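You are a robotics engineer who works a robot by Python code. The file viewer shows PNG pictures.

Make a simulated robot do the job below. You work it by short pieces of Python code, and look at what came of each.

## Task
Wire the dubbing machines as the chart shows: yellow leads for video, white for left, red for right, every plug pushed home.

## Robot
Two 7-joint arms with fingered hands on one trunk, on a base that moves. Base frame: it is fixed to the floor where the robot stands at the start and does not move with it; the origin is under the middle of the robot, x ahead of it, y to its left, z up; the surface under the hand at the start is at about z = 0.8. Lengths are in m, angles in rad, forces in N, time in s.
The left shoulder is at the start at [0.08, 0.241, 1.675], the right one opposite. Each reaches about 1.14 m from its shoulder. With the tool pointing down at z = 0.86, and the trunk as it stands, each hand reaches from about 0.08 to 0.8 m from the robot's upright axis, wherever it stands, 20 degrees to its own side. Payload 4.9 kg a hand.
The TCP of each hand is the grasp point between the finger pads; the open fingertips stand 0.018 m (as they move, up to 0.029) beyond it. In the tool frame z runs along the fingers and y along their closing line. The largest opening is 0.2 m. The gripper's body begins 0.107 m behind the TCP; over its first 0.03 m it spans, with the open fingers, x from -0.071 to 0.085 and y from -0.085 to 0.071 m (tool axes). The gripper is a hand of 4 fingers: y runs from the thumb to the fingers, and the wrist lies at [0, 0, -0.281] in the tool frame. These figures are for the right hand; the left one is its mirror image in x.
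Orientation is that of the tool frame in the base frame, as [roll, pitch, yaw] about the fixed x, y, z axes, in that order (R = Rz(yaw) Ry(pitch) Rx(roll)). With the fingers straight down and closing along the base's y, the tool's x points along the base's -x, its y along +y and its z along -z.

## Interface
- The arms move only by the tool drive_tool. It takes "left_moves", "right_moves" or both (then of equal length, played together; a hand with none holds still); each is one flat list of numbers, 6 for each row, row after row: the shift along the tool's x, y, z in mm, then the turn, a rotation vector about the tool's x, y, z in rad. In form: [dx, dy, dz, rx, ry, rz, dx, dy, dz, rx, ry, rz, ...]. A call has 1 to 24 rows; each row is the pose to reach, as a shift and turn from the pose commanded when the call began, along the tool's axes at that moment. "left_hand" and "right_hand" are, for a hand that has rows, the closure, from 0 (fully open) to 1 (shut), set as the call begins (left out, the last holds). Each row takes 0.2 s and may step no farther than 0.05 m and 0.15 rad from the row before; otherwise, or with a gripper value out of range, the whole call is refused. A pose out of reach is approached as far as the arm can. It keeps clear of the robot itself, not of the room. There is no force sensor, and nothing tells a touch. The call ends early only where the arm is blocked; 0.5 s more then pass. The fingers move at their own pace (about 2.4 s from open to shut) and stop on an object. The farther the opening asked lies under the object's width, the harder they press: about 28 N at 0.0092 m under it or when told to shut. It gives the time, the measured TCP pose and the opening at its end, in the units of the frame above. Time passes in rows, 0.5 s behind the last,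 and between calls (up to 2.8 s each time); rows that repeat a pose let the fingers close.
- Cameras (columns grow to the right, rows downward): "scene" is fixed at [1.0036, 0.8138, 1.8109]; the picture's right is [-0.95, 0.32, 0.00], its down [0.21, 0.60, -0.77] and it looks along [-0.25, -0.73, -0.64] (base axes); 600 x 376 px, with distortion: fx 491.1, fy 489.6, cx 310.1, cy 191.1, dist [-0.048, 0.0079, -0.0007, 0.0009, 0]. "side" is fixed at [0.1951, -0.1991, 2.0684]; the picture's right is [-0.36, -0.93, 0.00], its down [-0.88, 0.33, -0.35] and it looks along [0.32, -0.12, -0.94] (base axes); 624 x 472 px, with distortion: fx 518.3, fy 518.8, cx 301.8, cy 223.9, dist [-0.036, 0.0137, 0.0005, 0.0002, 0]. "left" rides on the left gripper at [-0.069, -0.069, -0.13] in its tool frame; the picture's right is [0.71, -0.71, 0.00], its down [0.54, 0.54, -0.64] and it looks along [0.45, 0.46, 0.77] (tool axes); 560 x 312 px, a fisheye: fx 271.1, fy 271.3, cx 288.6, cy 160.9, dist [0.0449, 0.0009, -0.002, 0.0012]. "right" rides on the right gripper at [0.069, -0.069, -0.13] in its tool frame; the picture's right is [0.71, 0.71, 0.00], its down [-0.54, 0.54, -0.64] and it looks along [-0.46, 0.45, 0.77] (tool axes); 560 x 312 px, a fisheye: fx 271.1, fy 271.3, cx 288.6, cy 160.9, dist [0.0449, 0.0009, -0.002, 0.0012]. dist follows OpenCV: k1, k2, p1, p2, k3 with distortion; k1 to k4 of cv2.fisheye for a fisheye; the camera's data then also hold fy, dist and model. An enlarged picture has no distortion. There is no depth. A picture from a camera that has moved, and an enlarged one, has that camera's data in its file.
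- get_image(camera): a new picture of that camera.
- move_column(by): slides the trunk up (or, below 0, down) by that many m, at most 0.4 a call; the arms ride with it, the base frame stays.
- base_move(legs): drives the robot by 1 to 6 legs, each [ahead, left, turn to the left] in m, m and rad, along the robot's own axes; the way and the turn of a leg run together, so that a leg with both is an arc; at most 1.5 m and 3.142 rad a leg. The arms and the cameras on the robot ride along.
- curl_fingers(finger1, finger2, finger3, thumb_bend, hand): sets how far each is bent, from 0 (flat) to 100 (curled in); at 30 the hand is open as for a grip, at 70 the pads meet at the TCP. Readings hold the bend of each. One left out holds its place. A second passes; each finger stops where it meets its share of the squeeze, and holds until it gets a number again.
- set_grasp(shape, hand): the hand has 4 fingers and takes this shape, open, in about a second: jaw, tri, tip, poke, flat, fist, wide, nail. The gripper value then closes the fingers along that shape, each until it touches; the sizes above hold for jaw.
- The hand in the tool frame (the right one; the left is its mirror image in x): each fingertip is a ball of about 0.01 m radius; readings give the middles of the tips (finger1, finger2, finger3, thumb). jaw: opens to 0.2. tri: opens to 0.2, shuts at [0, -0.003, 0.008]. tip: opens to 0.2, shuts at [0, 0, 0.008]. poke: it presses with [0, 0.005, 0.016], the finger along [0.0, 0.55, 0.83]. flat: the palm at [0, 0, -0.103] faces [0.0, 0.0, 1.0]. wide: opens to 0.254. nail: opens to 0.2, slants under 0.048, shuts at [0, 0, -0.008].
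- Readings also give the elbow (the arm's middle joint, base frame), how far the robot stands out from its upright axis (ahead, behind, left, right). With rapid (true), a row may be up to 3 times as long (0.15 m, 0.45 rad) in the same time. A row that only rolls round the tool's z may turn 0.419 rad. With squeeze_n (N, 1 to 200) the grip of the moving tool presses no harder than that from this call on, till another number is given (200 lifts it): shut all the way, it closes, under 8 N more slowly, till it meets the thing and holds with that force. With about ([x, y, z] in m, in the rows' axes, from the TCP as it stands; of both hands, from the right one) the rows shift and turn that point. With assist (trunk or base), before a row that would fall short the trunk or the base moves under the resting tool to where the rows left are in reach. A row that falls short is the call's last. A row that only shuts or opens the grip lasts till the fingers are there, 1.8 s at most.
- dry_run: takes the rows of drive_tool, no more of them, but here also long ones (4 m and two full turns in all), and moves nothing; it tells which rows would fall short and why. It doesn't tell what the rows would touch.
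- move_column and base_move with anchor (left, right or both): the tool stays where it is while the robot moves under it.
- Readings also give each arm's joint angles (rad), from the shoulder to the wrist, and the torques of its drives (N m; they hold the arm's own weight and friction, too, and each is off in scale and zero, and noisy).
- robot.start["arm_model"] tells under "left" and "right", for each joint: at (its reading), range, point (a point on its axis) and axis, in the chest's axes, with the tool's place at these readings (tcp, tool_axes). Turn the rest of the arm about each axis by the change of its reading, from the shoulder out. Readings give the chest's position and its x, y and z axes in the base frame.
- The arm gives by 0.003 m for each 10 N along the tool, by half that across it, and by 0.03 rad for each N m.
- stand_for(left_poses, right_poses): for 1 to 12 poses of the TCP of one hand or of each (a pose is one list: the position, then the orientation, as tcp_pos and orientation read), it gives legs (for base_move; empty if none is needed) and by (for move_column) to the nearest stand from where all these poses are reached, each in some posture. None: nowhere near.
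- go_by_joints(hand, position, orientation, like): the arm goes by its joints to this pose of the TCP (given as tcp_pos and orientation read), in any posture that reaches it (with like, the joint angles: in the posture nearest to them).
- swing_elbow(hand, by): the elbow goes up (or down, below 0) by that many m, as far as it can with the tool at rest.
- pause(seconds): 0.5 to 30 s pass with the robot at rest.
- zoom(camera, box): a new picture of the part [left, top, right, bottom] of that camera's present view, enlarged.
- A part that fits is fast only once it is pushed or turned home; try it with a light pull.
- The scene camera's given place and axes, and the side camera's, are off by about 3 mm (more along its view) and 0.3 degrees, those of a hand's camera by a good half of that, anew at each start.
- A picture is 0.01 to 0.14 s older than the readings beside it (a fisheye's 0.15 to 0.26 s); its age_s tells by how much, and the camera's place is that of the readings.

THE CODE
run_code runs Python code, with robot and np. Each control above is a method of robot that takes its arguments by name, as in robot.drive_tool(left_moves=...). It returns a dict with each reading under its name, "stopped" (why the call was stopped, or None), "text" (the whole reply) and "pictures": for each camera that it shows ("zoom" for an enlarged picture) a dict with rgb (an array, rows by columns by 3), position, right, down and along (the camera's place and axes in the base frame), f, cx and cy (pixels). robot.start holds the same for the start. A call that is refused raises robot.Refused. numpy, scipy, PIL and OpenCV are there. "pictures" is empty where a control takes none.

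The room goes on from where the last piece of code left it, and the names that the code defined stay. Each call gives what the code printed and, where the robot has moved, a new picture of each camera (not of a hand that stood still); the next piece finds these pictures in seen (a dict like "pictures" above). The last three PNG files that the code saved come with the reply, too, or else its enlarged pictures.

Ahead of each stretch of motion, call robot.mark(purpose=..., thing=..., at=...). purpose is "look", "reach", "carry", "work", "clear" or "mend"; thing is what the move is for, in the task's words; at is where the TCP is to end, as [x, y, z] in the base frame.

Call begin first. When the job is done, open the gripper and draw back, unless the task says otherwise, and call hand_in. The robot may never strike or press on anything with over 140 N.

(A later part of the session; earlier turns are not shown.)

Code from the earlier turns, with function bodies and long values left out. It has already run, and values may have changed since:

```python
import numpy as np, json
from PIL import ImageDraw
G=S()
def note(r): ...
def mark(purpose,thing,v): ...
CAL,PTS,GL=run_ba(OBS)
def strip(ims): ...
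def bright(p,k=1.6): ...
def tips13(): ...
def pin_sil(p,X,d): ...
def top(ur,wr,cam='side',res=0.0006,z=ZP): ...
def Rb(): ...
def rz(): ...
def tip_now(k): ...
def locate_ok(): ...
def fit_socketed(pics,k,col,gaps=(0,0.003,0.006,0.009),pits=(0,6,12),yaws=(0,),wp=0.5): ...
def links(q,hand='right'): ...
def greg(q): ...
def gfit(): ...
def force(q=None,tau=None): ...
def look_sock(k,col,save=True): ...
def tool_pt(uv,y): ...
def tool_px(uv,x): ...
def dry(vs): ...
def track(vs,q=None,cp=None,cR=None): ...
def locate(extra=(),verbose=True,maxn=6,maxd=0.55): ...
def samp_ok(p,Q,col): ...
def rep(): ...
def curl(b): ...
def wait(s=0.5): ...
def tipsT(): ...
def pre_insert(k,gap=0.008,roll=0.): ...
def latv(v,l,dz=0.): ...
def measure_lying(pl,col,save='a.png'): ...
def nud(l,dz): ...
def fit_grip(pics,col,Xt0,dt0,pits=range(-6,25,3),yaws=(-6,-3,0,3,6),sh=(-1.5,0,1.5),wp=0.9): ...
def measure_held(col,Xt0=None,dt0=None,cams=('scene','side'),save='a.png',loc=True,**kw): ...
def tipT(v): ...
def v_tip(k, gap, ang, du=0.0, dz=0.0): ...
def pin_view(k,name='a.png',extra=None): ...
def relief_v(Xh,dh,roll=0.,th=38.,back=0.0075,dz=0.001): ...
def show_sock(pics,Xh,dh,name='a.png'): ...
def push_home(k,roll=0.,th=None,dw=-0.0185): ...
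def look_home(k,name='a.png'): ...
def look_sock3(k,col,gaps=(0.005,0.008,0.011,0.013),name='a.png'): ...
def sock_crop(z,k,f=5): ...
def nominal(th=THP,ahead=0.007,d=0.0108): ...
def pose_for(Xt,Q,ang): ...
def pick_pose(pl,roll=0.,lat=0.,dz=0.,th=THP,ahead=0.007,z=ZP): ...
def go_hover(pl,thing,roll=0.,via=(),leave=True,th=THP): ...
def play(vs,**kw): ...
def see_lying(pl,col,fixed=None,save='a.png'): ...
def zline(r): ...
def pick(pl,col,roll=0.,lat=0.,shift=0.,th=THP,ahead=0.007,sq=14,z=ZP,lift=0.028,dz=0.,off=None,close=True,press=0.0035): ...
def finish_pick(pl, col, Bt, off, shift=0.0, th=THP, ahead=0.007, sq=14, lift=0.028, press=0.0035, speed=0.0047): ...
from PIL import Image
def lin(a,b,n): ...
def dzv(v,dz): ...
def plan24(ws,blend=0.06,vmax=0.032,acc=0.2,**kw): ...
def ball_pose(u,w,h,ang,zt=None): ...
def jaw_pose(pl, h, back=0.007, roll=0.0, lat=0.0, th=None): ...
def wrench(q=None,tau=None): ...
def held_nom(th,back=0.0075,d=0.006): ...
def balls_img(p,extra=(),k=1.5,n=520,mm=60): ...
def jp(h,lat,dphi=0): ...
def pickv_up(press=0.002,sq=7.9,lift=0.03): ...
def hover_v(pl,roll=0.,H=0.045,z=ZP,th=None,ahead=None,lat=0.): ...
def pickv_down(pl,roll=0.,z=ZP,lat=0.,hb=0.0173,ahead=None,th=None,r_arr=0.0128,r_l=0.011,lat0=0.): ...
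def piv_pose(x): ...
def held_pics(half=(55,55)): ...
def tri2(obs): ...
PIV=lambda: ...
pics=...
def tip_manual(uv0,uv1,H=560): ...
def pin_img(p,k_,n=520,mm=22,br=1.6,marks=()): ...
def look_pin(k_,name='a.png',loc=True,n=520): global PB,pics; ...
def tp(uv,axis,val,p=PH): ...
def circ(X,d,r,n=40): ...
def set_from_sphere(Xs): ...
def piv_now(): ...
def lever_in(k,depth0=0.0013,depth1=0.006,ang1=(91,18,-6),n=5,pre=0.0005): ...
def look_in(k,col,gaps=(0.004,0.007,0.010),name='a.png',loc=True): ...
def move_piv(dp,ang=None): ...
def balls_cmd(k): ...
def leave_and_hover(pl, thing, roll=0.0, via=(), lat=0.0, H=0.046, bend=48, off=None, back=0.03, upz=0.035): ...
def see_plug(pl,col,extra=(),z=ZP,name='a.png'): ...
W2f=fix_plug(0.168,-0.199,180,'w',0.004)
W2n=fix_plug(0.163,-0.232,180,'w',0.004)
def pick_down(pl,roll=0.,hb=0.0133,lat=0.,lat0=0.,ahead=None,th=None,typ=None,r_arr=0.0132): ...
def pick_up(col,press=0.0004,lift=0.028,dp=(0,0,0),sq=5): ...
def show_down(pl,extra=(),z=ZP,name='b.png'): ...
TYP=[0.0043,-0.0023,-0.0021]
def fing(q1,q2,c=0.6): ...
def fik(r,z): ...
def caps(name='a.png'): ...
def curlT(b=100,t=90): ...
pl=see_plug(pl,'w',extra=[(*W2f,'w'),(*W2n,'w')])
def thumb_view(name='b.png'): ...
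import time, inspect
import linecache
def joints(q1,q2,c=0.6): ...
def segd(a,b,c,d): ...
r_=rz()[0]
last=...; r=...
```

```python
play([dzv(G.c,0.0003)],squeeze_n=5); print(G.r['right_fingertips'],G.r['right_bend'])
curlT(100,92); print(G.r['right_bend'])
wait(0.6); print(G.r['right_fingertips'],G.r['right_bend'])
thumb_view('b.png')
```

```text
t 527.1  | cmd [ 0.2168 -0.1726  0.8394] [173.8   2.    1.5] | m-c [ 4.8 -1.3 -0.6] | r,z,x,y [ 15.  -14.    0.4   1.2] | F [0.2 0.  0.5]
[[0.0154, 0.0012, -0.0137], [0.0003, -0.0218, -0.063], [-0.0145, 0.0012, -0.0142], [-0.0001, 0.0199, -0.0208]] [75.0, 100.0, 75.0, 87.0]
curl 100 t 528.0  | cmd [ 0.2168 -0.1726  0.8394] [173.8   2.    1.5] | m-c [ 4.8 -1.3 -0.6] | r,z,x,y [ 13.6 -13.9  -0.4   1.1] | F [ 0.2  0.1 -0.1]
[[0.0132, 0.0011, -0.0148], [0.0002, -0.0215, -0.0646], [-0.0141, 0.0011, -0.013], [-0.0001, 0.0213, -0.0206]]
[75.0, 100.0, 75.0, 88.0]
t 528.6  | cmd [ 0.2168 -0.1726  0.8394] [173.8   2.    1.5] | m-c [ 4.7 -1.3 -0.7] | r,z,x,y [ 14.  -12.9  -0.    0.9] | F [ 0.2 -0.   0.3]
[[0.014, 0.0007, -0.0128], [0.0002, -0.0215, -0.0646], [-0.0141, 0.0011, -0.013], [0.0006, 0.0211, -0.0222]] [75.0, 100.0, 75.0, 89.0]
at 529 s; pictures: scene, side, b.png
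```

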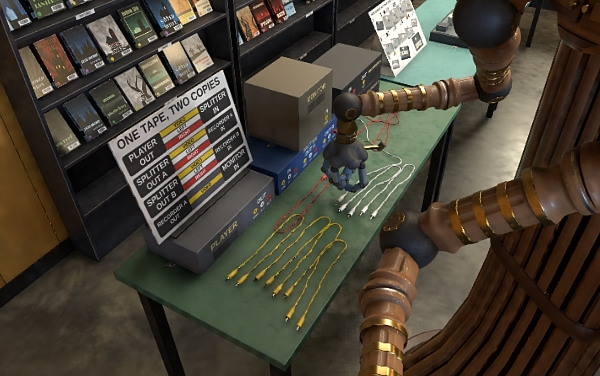

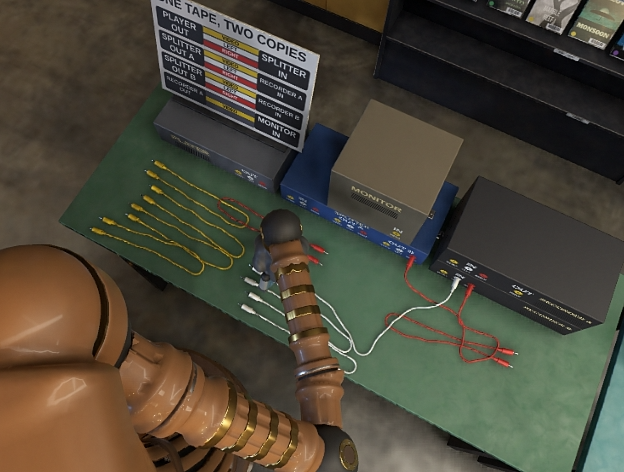

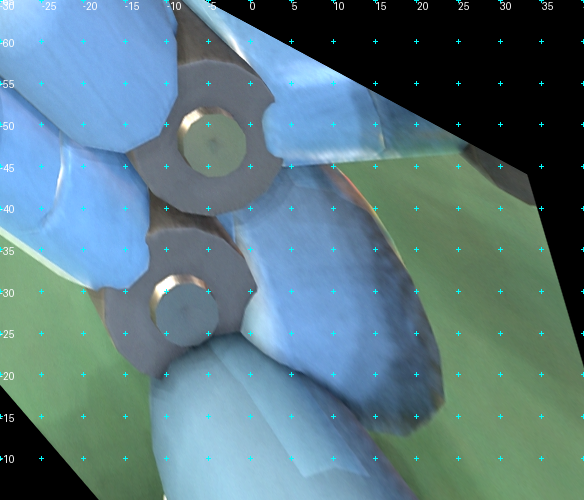

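```python
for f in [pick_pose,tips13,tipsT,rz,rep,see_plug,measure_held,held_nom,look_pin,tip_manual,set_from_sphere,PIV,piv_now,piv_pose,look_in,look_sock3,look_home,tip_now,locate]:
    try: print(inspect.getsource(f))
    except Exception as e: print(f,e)
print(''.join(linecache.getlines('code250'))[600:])
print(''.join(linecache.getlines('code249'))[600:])
thumb_view('b.png')
```

```text
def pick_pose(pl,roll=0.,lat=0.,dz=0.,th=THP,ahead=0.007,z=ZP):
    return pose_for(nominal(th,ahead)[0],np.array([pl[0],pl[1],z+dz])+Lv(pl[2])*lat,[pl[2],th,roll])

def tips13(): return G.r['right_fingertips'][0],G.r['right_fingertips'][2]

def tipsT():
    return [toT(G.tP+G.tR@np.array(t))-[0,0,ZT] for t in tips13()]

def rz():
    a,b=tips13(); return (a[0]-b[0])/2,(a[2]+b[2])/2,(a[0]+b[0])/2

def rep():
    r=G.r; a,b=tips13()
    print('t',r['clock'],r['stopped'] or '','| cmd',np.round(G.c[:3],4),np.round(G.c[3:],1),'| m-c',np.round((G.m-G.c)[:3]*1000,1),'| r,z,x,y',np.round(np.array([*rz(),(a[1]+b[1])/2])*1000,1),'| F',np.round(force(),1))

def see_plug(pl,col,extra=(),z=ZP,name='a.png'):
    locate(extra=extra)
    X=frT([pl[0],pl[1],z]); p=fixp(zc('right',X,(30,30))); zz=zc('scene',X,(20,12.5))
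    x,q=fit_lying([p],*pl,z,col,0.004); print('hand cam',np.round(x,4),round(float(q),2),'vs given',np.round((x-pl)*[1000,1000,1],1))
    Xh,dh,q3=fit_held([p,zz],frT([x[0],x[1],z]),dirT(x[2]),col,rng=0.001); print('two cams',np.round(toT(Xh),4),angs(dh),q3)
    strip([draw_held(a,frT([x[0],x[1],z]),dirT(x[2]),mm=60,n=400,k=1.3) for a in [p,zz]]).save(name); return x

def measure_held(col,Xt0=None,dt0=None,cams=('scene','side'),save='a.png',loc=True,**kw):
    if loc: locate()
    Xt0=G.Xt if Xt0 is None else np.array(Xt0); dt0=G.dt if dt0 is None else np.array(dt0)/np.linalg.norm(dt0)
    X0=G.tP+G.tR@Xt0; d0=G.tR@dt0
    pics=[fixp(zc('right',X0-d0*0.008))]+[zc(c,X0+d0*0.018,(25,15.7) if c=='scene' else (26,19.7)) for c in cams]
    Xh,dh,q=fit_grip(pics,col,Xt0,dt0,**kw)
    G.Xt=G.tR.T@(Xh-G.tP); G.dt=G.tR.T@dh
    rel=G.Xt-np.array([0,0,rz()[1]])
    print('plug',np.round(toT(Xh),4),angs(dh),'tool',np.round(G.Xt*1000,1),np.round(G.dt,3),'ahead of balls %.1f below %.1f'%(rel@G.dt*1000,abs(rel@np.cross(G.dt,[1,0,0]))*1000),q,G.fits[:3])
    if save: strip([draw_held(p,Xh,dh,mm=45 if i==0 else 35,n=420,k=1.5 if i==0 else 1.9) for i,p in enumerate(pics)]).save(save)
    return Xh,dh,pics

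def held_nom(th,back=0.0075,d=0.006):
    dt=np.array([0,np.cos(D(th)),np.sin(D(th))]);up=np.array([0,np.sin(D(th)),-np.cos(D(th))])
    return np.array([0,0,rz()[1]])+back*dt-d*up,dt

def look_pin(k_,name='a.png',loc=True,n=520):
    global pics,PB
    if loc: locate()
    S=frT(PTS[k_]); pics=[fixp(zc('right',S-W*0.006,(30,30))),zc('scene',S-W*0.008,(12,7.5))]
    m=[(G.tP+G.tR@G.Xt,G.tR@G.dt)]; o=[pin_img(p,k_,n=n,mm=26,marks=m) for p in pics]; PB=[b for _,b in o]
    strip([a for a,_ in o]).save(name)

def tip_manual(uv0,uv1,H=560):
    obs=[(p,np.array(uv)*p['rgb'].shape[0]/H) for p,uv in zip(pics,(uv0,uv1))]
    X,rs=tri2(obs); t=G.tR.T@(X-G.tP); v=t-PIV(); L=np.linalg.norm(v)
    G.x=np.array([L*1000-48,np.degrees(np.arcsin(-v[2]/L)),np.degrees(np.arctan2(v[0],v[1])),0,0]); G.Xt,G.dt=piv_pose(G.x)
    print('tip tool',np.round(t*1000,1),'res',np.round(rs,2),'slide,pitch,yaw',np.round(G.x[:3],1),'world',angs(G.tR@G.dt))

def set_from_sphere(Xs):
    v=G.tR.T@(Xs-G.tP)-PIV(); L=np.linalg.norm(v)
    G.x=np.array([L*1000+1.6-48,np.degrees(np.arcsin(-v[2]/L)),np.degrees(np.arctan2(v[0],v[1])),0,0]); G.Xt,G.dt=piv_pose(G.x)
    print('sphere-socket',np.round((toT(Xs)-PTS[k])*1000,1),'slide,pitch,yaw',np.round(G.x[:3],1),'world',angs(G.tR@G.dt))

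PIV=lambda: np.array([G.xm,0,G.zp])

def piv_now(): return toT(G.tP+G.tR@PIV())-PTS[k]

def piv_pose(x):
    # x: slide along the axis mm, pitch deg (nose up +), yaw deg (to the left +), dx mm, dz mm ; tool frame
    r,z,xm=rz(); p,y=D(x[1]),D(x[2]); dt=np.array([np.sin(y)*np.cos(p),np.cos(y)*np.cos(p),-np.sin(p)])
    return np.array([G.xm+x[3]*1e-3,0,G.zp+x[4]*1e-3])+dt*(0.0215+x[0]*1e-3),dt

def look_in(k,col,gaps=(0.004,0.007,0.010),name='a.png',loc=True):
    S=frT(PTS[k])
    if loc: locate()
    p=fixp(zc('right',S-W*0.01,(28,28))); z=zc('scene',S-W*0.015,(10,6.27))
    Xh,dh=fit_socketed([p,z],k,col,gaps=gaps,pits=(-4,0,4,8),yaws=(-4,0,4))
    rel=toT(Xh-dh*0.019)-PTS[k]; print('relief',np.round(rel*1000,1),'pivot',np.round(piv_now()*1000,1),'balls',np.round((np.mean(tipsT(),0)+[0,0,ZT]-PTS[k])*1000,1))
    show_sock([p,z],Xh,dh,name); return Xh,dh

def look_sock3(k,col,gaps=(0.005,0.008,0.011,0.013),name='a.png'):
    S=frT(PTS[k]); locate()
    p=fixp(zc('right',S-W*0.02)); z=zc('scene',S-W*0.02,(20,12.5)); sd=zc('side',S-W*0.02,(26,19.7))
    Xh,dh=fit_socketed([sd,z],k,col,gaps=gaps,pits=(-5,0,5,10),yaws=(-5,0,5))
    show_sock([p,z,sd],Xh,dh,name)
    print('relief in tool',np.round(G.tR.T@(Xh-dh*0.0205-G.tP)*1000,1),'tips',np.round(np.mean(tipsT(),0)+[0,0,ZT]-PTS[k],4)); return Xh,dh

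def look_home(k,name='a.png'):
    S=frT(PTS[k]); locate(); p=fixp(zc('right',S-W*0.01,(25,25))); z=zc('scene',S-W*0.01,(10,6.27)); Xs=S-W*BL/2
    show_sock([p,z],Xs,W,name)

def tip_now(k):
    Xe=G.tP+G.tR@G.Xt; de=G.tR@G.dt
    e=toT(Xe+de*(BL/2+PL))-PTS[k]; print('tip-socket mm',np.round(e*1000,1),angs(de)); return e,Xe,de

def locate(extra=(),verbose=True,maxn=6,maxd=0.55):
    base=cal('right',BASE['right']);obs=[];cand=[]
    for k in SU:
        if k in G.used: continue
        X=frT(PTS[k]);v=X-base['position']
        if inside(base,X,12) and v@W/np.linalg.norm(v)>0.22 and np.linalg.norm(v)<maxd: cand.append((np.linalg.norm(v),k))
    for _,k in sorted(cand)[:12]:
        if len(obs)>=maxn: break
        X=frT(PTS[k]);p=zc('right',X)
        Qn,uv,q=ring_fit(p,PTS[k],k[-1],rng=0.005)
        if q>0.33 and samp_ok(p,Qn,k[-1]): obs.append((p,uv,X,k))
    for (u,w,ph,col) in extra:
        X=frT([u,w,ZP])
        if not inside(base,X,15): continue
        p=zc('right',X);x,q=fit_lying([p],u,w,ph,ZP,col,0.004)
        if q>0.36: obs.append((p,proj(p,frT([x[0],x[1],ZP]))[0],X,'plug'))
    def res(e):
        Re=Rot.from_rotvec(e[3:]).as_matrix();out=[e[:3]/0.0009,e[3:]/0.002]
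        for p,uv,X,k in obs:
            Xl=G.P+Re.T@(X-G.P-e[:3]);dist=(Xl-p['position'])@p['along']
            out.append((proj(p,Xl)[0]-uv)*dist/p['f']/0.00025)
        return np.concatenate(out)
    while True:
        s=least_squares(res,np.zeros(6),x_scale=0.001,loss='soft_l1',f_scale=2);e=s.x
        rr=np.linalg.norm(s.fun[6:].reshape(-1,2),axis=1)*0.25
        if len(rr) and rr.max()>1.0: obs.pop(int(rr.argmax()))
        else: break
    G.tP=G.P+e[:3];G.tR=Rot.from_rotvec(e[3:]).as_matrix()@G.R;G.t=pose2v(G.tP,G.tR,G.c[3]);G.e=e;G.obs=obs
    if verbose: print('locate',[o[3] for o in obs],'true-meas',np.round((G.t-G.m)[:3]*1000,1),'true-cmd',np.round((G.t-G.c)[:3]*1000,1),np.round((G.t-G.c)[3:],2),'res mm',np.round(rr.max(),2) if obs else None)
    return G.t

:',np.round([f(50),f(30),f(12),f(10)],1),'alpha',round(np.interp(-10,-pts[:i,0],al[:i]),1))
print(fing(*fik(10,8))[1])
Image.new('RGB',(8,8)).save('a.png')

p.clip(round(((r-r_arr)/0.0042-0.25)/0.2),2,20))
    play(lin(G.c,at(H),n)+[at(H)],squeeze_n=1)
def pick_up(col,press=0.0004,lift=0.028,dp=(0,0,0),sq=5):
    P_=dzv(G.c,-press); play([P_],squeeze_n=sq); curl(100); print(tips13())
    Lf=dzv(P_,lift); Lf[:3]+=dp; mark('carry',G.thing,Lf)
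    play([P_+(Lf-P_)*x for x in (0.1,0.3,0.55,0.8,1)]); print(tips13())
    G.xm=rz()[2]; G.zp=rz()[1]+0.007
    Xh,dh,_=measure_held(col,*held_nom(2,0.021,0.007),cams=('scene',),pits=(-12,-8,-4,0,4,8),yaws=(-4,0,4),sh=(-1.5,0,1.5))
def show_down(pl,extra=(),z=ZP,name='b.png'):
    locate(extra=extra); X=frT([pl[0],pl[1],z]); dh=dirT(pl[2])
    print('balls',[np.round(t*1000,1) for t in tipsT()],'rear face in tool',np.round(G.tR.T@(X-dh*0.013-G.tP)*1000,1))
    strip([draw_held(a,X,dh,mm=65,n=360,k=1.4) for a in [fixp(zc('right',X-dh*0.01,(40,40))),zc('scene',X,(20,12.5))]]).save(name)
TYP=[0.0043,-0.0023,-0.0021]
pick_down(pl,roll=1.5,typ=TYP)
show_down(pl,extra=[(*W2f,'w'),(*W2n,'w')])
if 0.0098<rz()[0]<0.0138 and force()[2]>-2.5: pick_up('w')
at 529 s; pictures: b.png
```

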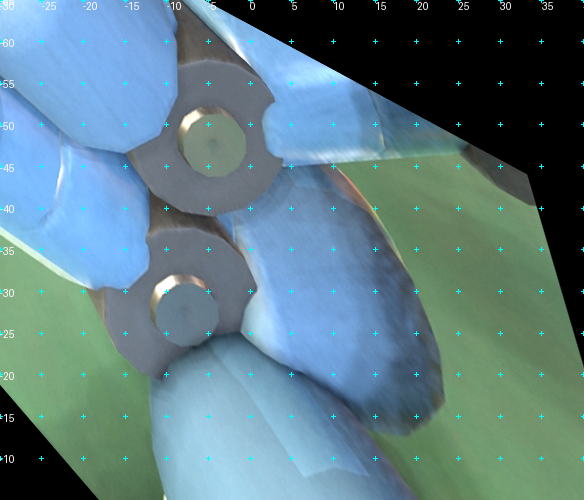

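```python
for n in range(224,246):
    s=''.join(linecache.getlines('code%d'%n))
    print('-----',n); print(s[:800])
thumb_view('b.png')
```

```text
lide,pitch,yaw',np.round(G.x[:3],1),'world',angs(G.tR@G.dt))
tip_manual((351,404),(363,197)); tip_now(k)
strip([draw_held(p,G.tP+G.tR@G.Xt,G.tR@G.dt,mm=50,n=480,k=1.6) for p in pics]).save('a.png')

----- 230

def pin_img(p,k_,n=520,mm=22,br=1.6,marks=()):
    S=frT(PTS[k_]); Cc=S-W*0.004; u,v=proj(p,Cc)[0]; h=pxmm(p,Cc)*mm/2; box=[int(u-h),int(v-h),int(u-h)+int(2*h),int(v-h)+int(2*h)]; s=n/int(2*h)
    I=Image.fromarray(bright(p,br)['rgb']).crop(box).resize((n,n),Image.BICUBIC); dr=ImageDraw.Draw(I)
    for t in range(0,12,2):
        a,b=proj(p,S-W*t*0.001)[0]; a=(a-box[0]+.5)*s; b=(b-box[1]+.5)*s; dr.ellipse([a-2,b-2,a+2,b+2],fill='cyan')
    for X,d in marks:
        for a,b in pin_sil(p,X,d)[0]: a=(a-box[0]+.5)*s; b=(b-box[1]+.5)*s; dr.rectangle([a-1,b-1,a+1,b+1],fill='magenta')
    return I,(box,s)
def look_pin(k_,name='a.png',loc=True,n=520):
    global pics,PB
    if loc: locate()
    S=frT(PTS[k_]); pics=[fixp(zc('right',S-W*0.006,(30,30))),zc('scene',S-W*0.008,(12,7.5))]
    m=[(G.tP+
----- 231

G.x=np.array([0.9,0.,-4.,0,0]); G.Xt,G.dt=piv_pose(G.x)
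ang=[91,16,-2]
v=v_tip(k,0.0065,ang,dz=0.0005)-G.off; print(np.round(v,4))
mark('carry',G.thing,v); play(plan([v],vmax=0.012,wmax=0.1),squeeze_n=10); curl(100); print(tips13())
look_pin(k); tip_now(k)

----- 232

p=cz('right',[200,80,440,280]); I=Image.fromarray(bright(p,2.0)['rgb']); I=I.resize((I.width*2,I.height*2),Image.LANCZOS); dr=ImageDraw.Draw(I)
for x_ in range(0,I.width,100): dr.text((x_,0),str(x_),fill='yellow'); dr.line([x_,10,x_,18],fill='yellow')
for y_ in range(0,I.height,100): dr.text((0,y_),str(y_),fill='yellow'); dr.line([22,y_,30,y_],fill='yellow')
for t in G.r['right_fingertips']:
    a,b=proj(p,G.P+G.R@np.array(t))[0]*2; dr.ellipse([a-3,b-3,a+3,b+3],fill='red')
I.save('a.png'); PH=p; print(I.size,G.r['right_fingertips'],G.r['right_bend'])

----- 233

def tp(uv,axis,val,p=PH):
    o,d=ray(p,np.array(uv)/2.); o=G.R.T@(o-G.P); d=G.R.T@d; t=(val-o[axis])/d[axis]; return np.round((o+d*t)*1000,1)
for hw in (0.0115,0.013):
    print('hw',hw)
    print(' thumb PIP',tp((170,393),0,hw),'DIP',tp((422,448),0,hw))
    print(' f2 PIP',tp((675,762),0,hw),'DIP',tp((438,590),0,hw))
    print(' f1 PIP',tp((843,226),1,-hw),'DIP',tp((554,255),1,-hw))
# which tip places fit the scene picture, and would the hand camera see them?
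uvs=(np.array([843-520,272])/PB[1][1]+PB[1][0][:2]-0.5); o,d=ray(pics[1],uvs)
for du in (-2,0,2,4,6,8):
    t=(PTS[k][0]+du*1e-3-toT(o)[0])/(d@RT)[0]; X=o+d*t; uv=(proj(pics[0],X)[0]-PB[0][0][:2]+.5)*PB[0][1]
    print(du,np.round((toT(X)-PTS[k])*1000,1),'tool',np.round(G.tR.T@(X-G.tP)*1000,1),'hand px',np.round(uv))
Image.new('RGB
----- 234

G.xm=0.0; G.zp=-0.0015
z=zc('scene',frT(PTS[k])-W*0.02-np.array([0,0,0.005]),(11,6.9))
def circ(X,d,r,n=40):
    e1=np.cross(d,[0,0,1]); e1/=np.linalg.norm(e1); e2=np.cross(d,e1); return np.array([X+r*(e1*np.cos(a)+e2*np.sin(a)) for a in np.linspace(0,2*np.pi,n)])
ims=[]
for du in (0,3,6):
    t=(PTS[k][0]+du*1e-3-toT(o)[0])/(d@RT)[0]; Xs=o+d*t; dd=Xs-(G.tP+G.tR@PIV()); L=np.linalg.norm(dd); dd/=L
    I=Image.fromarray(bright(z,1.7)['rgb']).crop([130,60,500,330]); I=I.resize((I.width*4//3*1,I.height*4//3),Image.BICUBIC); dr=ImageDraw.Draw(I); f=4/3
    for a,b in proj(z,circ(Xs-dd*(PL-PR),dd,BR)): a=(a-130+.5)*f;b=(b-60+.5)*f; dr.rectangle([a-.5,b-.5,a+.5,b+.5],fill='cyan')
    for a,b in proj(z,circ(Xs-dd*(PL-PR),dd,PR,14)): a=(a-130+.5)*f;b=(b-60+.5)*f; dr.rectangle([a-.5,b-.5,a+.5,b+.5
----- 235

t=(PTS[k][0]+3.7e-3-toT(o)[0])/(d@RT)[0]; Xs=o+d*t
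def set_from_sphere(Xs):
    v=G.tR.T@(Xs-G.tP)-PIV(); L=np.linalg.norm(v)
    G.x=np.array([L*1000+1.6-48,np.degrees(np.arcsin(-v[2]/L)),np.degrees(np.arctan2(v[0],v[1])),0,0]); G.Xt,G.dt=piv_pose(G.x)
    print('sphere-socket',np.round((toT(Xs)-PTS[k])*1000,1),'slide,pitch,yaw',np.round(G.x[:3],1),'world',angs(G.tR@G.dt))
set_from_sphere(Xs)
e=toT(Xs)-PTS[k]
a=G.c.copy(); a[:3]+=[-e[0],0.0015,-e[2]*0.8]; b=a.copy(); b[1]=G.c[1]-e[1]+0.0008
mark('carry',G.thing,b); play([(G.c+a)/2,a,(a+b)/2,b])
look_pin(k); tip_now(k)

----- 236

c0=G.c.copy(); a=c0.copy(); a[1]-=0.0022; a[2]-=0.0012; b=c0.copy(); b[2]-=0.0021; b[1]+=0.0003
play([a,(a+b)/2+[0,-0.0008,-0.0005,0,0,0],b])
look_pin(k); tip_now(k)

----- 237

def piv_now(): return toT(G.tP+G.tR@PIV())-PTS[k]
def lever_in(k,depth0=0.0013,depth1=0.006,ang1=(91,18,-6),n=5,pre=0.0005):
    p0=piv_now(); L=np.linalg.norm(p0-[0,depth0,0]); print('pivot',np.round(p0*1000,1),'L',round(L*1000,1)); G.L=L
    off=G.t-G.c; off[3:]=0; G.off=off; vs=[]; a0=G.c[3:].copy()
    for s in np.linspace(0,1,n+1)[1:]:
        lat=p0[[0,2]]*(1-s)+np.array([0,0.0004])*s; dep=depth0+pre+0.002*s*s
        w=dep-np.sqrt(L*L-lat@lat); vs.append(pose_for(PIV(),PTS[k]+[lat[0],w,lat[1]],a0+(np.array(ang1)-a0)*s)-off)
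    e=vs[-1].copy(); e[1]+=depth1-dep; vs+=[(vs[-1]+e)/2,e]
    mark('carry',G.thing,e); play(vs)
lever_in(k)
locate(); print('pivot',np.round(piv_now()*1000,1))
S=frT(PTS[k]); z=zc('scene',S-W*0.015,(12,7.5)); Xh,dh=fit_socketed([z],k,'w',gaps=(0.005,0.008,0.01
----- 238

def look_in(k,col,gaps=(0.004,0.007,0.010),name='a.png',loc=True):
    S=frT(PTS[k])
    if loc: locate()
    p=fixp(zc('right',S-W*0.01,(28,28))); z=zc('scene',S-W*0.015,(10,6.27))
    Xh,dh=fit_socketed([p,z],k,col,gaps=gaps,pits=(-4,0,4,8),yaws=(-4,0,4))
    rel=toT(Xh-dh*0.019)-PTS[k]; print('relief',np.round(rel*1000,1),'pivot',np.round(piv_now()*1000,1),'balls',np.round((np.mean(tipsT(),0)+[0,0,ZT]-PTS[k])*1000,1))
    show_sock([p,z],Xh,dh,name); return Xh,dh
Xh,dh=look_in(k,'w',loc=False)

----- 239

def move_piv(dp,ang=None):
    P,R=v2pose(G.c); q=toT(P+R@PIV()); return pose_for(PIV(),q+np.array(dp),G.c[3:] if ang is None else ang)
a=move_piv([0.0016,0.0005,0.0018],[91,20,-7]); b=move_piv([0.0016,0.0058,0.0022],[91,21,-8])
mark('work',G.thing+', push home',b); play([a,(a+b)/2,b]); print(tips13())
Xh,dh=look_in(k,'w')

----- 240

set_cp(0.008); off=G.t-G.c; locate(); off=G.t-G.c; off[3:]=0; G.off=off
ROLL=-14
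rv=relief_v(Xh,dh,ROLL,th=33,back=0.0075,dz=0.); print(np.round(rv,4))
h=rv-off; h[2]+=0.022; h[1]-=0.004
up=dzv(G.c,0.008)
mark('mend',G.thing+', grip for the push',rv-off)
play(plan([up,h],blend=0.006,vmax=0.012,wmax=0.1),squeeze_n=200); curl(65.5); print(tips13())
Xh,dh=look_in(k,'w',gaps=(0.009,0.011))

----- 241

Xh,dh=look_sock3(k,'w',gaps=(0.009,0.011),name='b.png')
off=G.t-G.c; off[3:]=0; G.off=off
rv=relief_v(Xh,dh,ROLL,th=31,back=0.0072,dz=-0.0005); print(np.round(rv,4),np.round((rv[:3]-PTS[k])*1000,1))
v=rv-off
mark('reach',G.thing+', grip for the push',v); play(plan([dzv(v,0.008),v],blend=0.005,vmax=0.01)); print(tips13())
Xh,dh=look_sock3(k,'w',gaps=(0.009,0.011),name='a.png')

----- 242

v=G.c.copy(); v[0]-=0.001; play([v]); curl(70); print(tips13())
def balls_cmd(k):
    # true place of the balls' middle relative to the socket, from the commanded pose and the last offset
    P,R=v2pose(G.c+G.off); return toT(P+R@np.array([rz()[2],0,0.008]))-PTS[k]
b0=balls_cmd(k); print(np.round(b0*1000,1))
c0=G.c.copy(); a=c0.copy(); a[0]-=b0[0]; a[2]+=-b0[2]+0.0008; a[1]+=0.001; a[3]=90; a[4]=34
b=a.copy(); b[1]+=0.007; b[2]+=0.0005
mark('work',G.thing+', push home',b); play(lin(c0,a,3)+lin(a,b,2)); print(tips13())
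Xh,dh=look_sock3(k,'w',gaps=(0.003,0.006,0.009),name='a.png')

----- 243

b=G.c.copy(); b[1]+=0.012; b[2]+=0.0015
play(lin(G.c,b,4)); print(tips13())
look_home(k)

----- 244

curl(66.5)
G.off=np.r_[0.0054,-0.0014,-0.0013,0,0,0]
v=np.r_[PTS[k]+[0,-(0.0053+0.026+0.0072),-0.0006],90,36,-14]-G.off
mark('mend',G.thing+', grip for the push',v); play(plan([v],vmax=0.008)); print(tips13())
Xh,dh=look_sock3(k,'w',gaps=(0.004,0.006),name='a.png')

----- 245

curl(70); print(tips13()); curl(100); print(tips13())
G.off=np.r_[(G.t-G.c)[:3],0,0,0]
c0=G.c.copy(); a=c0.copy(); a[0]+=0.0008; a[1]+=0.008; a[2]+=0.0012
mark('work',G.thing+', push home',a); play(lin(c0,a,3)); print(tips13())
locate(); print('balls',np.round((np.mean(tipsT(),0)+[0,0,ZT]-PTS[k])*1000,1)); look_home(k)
at 529 s; pictures: b.png
```

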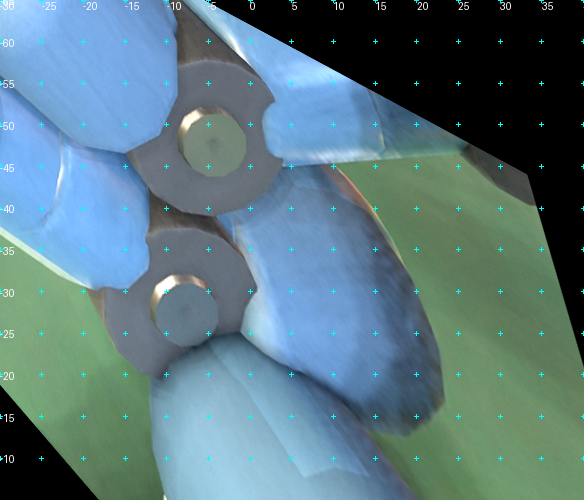

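```python
r=robot.curl_fingers(hand='right',finger2=100); note(r); print(r['right_fingertips'],r['right_bend'])
play([dzv(G.c,-0.0003)],squeeze_n=7.9)
curl(46); print(G.r['right_fingertips'],G.r['right_bend'])
wait(max(0.5,(0.069-rz()[0])/0.0152)); print(G.r['right_fingertips'],G.r['right_bend'])
thumb_view('b.png')
```

```text
[[0.014, 0.0006, -0.0145], [0.0002, -0.0215, -0.0646], [-0.0141, 0.0011, -0.013], [0.0003, 0.0209, -0.0204]] [75.0, 100.0, 75.0, 89.0]
t 529.8  | cmd [ 0.2168 -0.1726  0.8391] [173.8   2.    1.5] | m-c [ 4.8 -1.3 -0.3] | r,z,x,y [ 14.  -13.8  -0.    0.8] | F [0.3 0.  0.4]
curl 46 t 531.1  | cmd [ 0.2168 -0.1726  0.8391] [173.8   2.    1.5] | m-c [ 4.7 -1.3 -0.4] | r,z,x,y [26.  -4.5 -0.1 -0.2] | F [0.2 0.  0.6]
[[0.026, -0.0001, -0.0049], [0.0002, -0.0215, -0.0646], [-0.0261, -0.0003, -0.0041], [0.0, 0.0206, -0.0212]] [68.0, 100.0, 68.0, 88.0]
t 533.9  | cmd [ 0.2168 -0.1726  0.8391] [173.8   2.    1.5] | m-c [ 4.7 -1.3 -0.3] | r,z,x,y [67.8  7.8 -0.1 -0.2] | F [0.2 0.1 0. ]
[[0.0677, -0.0003, 0.0076], [0.001, -0.0218, -0.0689], [-0.0679, -0.0001, 0.0081], [0.0005, 0.0206, -0.0202]] [47.0, 100.0, 47.0, 85.0]
at 534 s; pictures: scene, right, side, b.png
```

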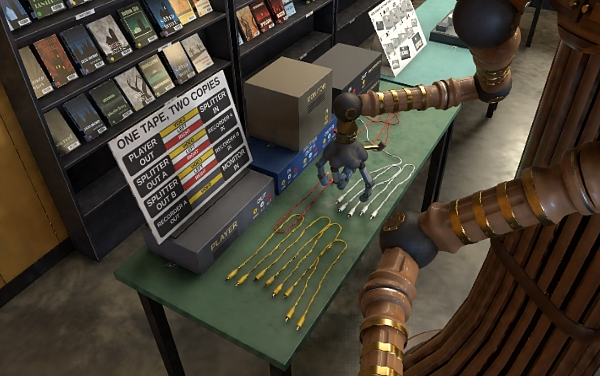

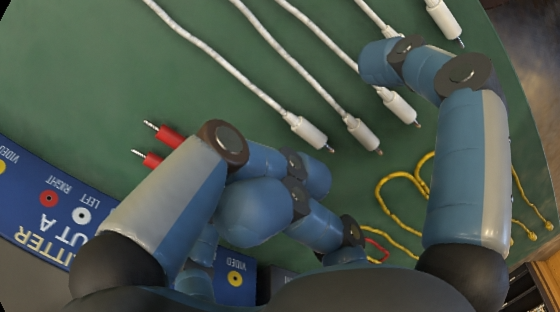

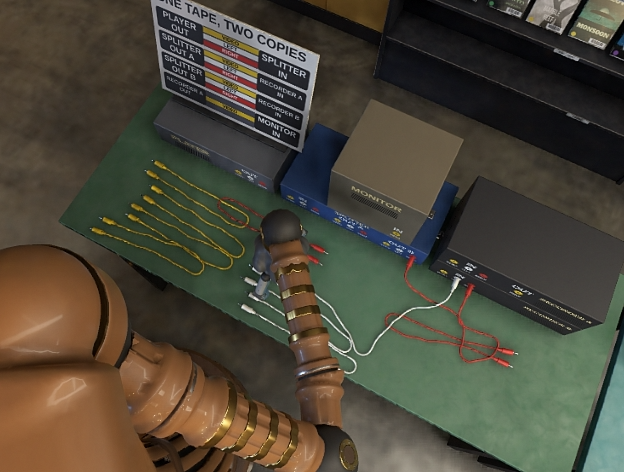

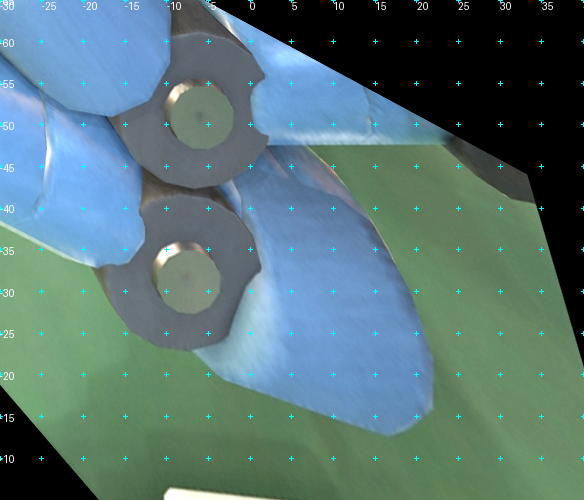

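```python
pl=see_plug(pl,'w',extra=[(*W2f,'w'),(*W2n,'w')],name='a.png')
pick_down(pl,roll=1.5,typ=TYP)
print(G.r['right_fingertips'],G.r['right_bend'])
show_down(pl,extra=[(*W2f,'w'),(*W2n,'w')])
```

```text
locate ['SA_L', 'SA_R', 'SI_V', 'plug', 'plug'] true-meas [ 0.4 -1.1 -1.4] true-cmd [ 5.1 -2.4 -1.7] [ 0.4  -0.1   0.02] res mm 0.33
hand cam [  0.201   -0.1746 176.5192] 0.81 vs given [0.1 0.1 0.1]
two cams [ 0.2009 -0.1745  0.8052] [176.8   0.9] [(np.float32(0.81), np.float32(0.67)), (np.float32(0.43), np.float32(0.24))]
t 534.6  | cmd [ 0.2167 -0.1734  0.8351] [176.5   2.    1.5] | m-c [ 5.8 -1.5 -1.2] | r,z,x,y [70.   8.   0.1  0.1] | F [ 0.2 -0.   0.9]
curl 100 t 535.9  | cmd [ 0.2167 -0.1734  0.8351] [176.5   2.    1.5] | m-c [ 4.9 -1.2 -0.5] | r,z,x,y [51.8  6.3  0.1  0.2] | F [0.2 0.2 0.7]
t 537.6  | cmd [ 0.2167 -0.1734  0.8211] [176.5   2.    1.5] | m-c [ 3.8 -1.9 -0.5] | r,z,x,y [27.5 -3.6  0.3 -0.4] | F [ 0.4 -0.   1. ]
t 541.2  | cmd [ 0.2167 -0.1734  0.805 ] [176.5   2.    1.5] | m-c [ 4.7 -2.2 -1.1] | r,z,x,y [ 12.6 -11.2   0.3  -0.2] | F [0.3 0.  1.5]
[[0.0129, -0.0002, -0.0113], [0.001, -0.0218, -0.0689], [-0.0124, -0.0001, -0.0111], [0.0004, 0.0224, -0.0214]] [75.0, 100.0, 75.0, 89.0]
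locate ['SA_L', 'SA_R', 'plug'] true-meas [ 0.6 -0.8 -0.4] true-cmd [ 5.3 -3.  -1.5] [ 0.4  -0.15  0.14] res mm 0.09
balls [array([ 221.9, -189. ,   15.6]), array([ 223.1, -163.8,   14.7])] rear face in tool [-0.6  8.1 -1.8]
at 541 s; pictures: scene, right, side, a.png, b.png
```

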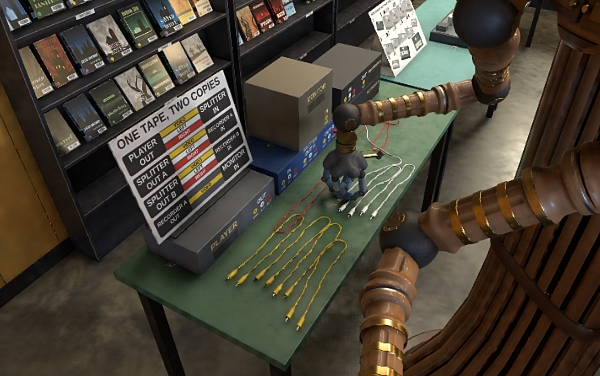

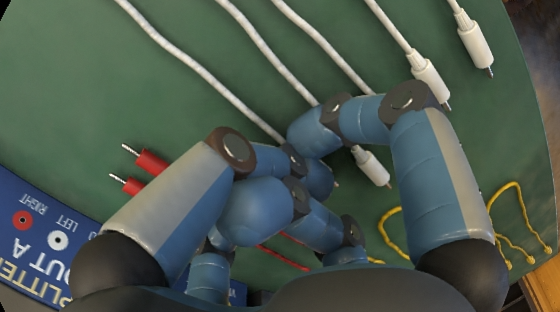

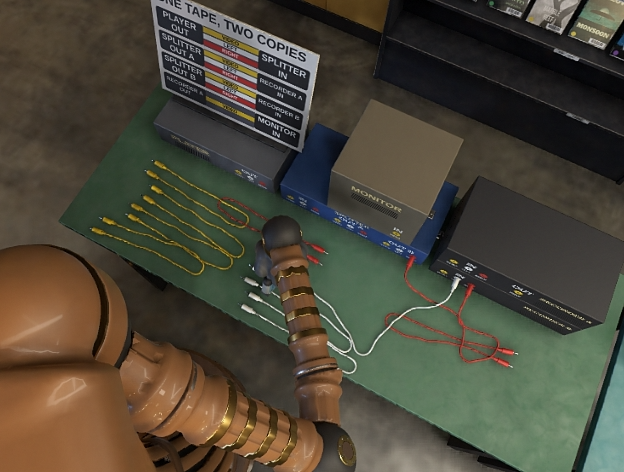

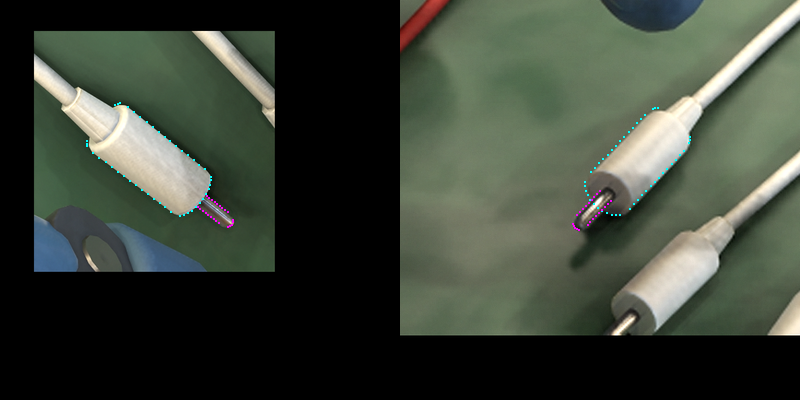

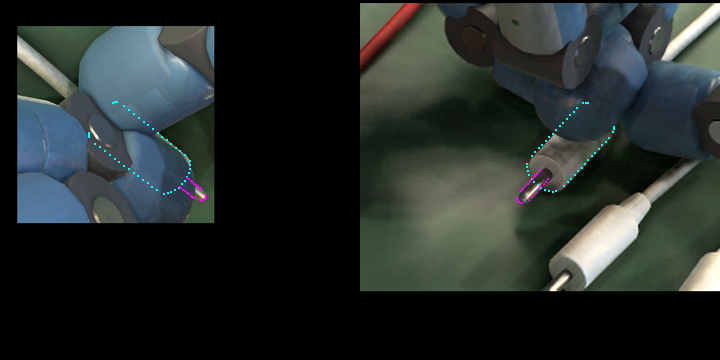

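```python
pick_up('w',press=0.0017)
print(G.r['right_fingertips'],G.r['right_bend'])
```

```text
t 541.9  | cmd [ 0.2167 -0.1734  0.8033] [176.5   2.    1.5] | m-c [ 6.  -1.6 -1. ] | r,z,x,y [ 11.6 -11.3   0.1   0.8] | F [ 0.3 -0.1  1.1]
curl 100 t 543.2  | cmd [ 0.2167 -0.1734  0.8033] [176.5   2.    1.5] | m-c [ 6.1 -1.6 -1. ] | r,z,x,y [ 10.6 -10.8  -0.    0.7] | F [0.2 0.  0.6]
([0.0106, 0.0001, -0.0107], [-0.0107, 0.0013, -0.011])
t 544.7  | cmd [ 0.2167 -0.1734  0.8313] [176.5   2.    1.5] | m-c [ 4.5 -2.6 -2.7] | r,z,x,y [ 10.6 -10.9  -0.   -0.1] | F [ 0.  -0.2 -0.1]
([0.0106, 0.0001, -0.0107], [-0.0107, -0.0003, -0.0111])
locate ['SA_L', 'SA_R'] true-meas [ 0.4 -0.2 -0.1] true-cmd [ 4.9 -2.8 -2.9] [ 0.3  -0.19  0.11] res mm 0.04
plug [ 0.2008 -0.1751  0.8322] [174.    1.9] tool [ 0.2 20.9 -3.1] [-0.048  0.999 -0.002] ahead of balls 20.9 below 7.9 [(0.08, 0.21), (-0.01, 0.45)] [(np.float64(-0.249), [0.2, -0.1, 0.2, 2.1, -2.7]), (np.float64(-0.246), [0.0, -0.1, 0.3, 1.8, -3.1]), (np.float64(-0.239), [-0.4, 0.2, 0.5, 0.3, -4.0])]
[[0.0106, 0.0001, -0.0107], [0.0001, -0.022, -0.0688], [-0.0107, -0.0003, -0.0111], [0.0001, 0.0236, -0.0238]] [75.0, 100.0, 75.0, 92.0]
at 545 s; pictures: scene, right, side, a.png
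```

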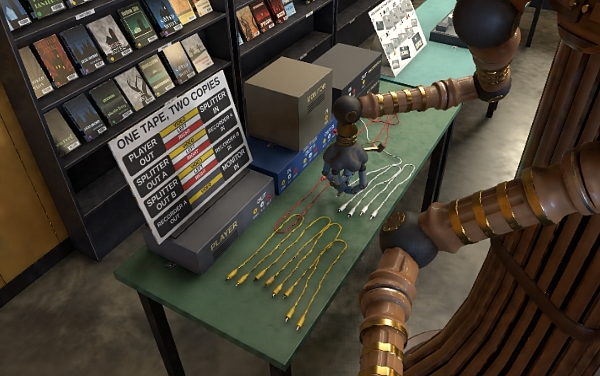

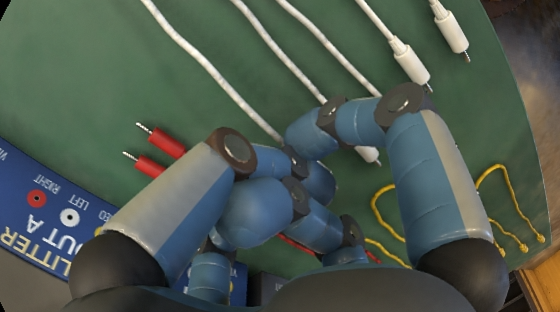

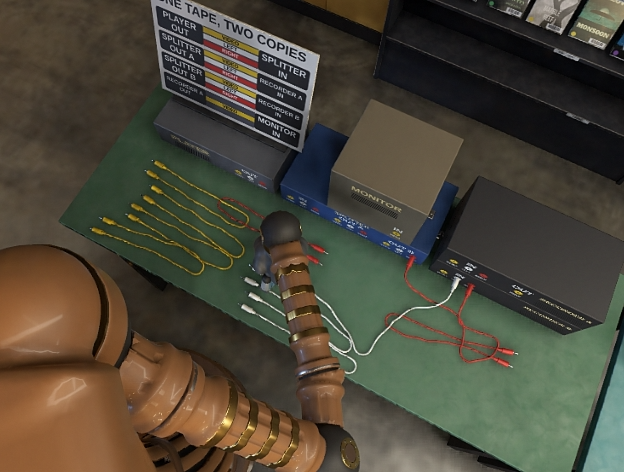

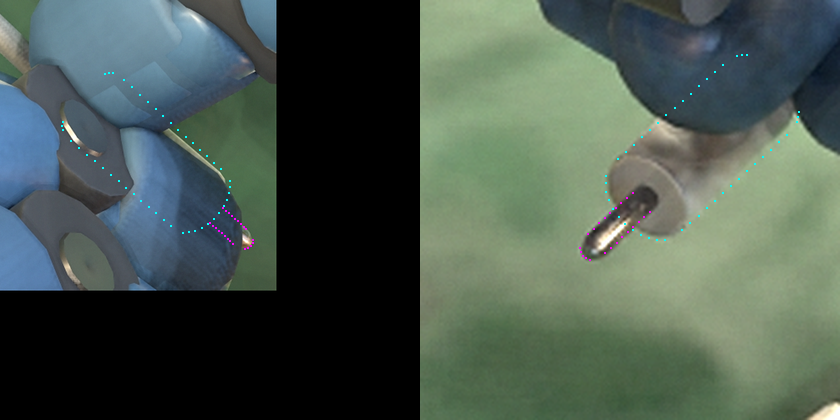

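```python
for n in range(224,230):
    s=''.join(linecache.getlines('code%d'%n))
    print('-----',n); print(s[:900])
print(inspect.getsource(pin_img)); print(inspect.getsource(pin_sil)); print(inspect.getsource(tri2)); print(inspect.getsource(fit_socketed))
top((0.1,0.9),(-0.34,0.02),res=0.0008).save('b.png')
```

```text
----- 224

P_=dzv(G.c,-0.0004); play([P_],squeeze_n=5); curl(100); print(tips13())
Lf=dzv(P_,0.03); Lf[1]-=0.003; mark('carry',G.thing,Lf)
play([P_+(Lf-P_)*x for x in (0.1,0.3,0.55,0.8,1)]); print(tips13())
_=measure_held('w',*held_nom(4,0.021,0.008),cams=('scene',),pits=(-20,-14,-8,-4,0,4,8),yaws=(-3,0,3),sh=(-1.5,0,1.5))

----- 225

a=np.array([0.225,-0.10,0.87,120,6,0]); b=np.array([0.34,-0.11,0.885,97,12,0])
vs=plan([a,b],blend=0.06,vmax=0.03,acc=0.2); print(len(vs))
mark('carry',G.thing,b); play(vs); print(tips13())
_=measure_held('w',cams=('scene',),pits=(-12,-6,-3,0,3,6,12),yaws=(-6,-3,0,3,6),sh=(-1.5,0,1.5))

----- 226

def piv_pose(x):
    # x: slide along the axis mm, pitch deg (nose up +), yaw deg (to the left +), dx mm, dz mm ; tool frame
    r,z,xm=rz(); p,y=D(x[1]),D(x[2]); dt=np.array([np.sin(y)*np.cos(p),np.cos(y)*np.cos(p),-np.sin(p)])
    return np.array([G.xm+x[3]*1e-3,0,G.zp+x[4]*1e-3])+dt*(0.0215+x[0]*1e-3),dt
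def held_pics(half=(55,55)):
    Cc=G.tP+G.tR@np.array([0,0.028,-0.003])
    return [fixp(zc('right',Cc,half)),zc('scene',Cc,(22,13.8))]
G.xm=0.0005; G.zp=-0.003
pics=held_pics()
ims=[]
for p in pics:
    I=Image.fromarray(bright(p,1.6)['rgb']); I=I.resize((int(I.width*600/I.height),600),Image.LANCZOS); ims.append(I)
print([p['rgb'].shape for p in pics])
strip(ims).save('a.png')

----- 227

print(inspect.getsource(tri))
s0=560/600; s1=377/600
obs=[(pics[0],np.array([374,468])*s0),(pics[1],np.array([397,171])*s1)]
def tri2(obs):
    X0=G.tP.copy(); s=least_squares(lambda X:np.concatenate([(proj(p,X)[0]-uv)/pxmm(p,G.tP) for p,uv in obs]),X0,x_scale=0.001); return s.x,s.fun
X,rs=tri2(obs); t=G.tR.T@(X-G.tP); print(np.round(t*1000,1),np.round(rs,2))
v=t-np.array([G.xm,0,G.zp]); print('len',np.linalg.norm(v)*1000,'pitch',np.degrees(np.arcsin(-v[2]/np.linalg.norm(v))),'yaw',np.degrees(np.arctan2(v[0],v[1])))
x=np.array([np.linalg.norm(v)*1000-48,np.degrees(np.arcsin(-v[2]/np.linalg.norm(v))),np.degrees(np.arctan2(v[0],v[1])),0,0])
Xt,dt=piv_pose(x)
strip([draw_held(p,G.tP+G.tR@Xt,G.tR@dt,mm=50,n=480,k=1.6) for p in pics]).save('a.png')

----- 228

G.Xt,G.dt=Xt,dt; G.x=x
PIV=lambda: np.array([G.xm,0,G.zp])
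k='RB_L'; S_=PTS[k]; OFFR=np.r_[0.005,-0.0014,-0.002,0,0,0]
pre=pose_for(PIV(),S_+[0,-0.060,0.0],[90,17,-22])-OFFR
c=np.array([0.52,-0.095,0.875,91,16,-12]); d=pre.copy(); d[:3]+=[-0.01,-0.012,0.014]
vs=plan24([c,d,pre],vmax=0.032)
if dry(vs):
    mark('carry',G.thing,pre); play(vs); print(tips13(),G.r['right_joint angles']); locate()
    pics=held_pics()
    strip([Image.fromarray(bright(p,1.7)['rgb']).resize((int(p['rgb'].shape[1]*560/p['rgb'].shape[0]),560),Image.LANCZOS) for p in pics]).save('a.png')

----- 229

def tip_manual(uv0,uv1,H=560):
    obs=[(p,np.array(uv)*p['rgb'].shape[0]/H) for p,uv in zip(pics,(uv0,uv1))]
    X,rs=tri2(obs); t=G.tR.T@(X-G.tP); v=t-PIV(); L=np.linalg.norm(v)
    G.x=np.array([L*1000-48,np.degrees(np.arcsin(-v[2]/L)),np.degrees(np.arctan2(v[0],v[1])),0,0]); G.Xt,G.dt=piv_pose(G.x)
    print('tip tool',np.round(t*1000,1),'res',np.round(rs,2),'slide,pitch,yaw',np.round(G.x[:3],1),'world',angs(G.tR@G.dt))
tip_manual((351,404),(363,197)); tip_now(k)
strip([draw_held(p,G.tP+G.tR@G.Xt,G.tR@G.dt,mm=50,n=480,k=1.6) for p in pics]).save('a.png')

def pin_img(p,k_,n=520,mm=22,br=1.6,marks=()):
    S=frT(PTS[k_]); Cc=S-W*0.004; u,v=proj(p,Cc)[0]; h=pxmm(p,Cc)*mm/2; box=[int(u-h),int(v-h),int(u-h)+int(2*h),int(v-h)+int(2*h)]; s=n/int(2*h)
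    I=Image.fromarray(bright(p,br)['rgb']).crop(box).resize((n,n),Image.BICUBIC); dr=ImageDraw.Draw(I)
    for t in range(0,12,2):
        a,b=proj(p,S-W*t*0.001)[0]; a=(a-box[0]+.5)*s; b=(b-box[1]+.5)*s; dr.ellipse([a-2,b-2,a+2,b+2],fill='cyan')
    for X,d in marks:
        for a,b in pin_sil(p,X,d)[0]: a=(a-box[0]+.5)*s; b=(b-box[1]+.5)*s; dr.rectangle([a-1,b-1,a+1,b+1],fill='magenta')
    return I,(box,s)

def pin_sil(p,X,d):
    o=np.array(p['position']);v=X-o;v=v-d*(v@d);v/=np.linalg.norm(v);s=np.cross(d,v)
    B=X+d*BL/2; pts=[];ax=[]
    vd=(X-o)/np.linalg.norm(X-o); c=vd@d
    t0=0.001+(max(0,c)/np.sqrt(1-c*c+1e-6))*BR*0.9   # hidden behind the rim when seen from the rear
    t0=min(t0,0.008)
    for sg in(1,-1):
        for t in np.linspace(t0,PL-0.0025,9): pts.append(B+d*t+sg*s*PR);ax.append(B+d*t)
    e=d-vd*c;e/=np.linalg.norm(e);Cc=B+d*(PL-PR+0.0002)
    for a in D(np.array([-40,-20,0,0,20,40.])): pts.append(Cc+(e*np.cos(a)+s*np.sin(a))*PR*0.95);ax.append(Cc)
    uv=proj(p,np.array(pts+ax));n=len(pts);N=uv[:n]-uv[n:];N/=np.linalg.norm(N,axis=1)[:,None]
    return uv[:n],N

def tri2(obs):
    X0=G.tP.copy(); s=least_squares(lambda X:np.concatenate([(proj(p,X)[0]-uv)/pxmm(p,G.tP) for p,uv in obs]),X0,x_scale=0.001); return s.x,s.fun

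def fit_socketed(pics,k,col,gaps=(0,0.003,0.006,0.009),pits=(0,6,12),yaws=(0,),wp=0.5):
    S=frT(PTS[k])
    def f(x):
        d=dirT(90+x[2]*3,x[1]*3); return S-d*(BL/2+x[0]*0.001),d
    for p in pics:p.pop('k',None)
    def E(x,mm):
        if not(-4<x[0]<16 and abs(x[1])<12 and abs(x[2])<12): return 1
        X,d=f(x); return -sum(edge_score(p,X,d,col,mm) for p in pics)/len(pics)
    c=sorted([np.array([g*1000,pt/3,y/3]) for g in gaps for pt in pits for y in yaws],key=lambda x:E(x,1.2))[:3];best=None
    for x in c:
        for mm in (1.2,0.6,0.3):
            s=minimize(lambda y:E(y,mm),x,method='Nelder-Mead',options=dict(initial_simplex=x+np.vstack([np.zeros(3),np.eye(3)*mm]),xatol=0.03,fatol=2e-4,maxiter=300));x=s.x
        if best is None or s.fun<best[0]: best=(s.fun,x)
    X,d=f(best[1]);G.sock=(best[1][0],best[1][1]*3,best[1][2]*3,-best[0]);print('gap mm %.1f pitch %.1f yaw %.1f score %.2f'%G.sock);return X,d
at 545 s; pictures: b.png
```

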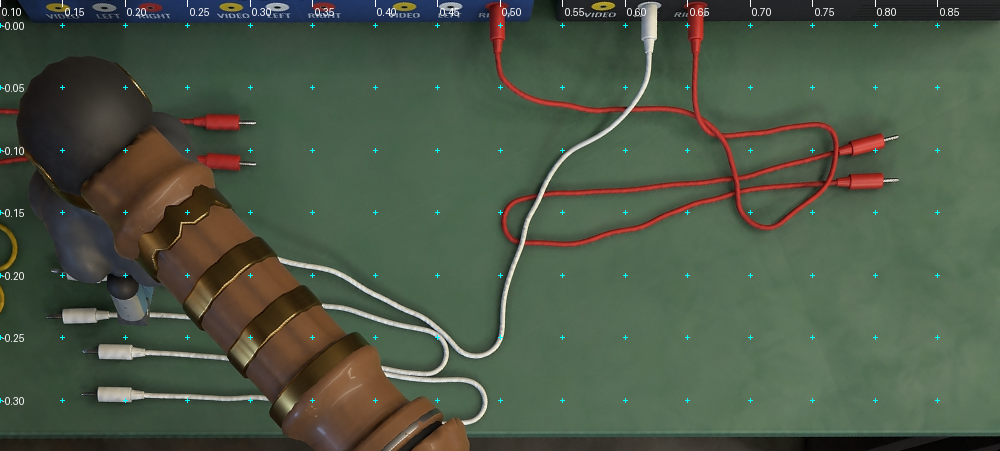

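```python
k='SB_L'; OFFR=np.r_[0.0051,-0.0014,-0.0018,0,0,0]
def carry_to(k,via,ang=(90,16,0),dz=-0.012,gap=0.057,off=None,run=0.03):
    off=OFFR if off is None else off
    pre=pose_for(PIV(),PTS[k]+[0,-gap,dz],list(ang))-off
    d=pre.copy(); d[:3]+=[0.001,-run,0.006]
    vs=plan24([np.array(v,float) for v in via]+[d,pre],blend=0.05,vmax=0.03)
    print(len(vs),'rows')
    if not dry(vs): return False
    mark('carry',G.thing,pre); play(vs); print(tips13(),G.r['right_joint angles']); return True
def look_wide(name='b.png',H=520):
    global pics
    locate(); pics=held_pics()
    ims=[]
    for p in pics:
        s=H/p['rgb'].shape[0]; I=Image.fromarray(bright(p,1.7)['rgb']).resize((int(p['rgb'].shape[1]*s),H),Image.LANCZOS); dr=ImageDraw.Draw(I)
        for a,b in pin_sil(p,G.tP+G.tR@G.Xt,G.tR@G.dt)[0]: a=(a+.5)*s; b=(b+.5)*s; dr.rectangle([a-1,b-1,a+1,b+1],fill='magenta')
        ims.append(I)
    strip(ims).save(name)
if carry_to(k,[[0.28,-0.14,0.858,148,5,0],[0.39,-0.125,0.86,108,11,0],[0.468,-0.125,0.848,93,15,0]]):
    look_wide(); look_pin(k,loc=False); tip_now(k)
```

```text
18 rows
every row is in reach
t 548.8  | cmd [ 0.4544 -0.0505  0.8216] [90. 16.  0.] | m-c [ 4.1 -2.7 -1.4] | r,z,x,y [ 10.5 -11.1   0.1  -0.7] | F [-0.1  1.5  0.7]
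([0.0106, 0.0001, -0.0107], [-0.0104, -0.0015, -0.0115]) [-0.384, -0.621, 1.398, 1.792, 0.635, -1.367, -0.073]
locate ['SA_R', 'SB_V', 'SA_L', 'SB_L', 'RB_V'] true-meas [ 1.6 -0.5  0.3] true-cmd [ 5.6 -3.1 -1.1] [0.11 0.2  0.03] res mm 0.24
tip-socket mm [  1.5 -13.    1.2] [87.3 16.3]
at 549 s; pictures: scene, right, side, b.png, a.png
```

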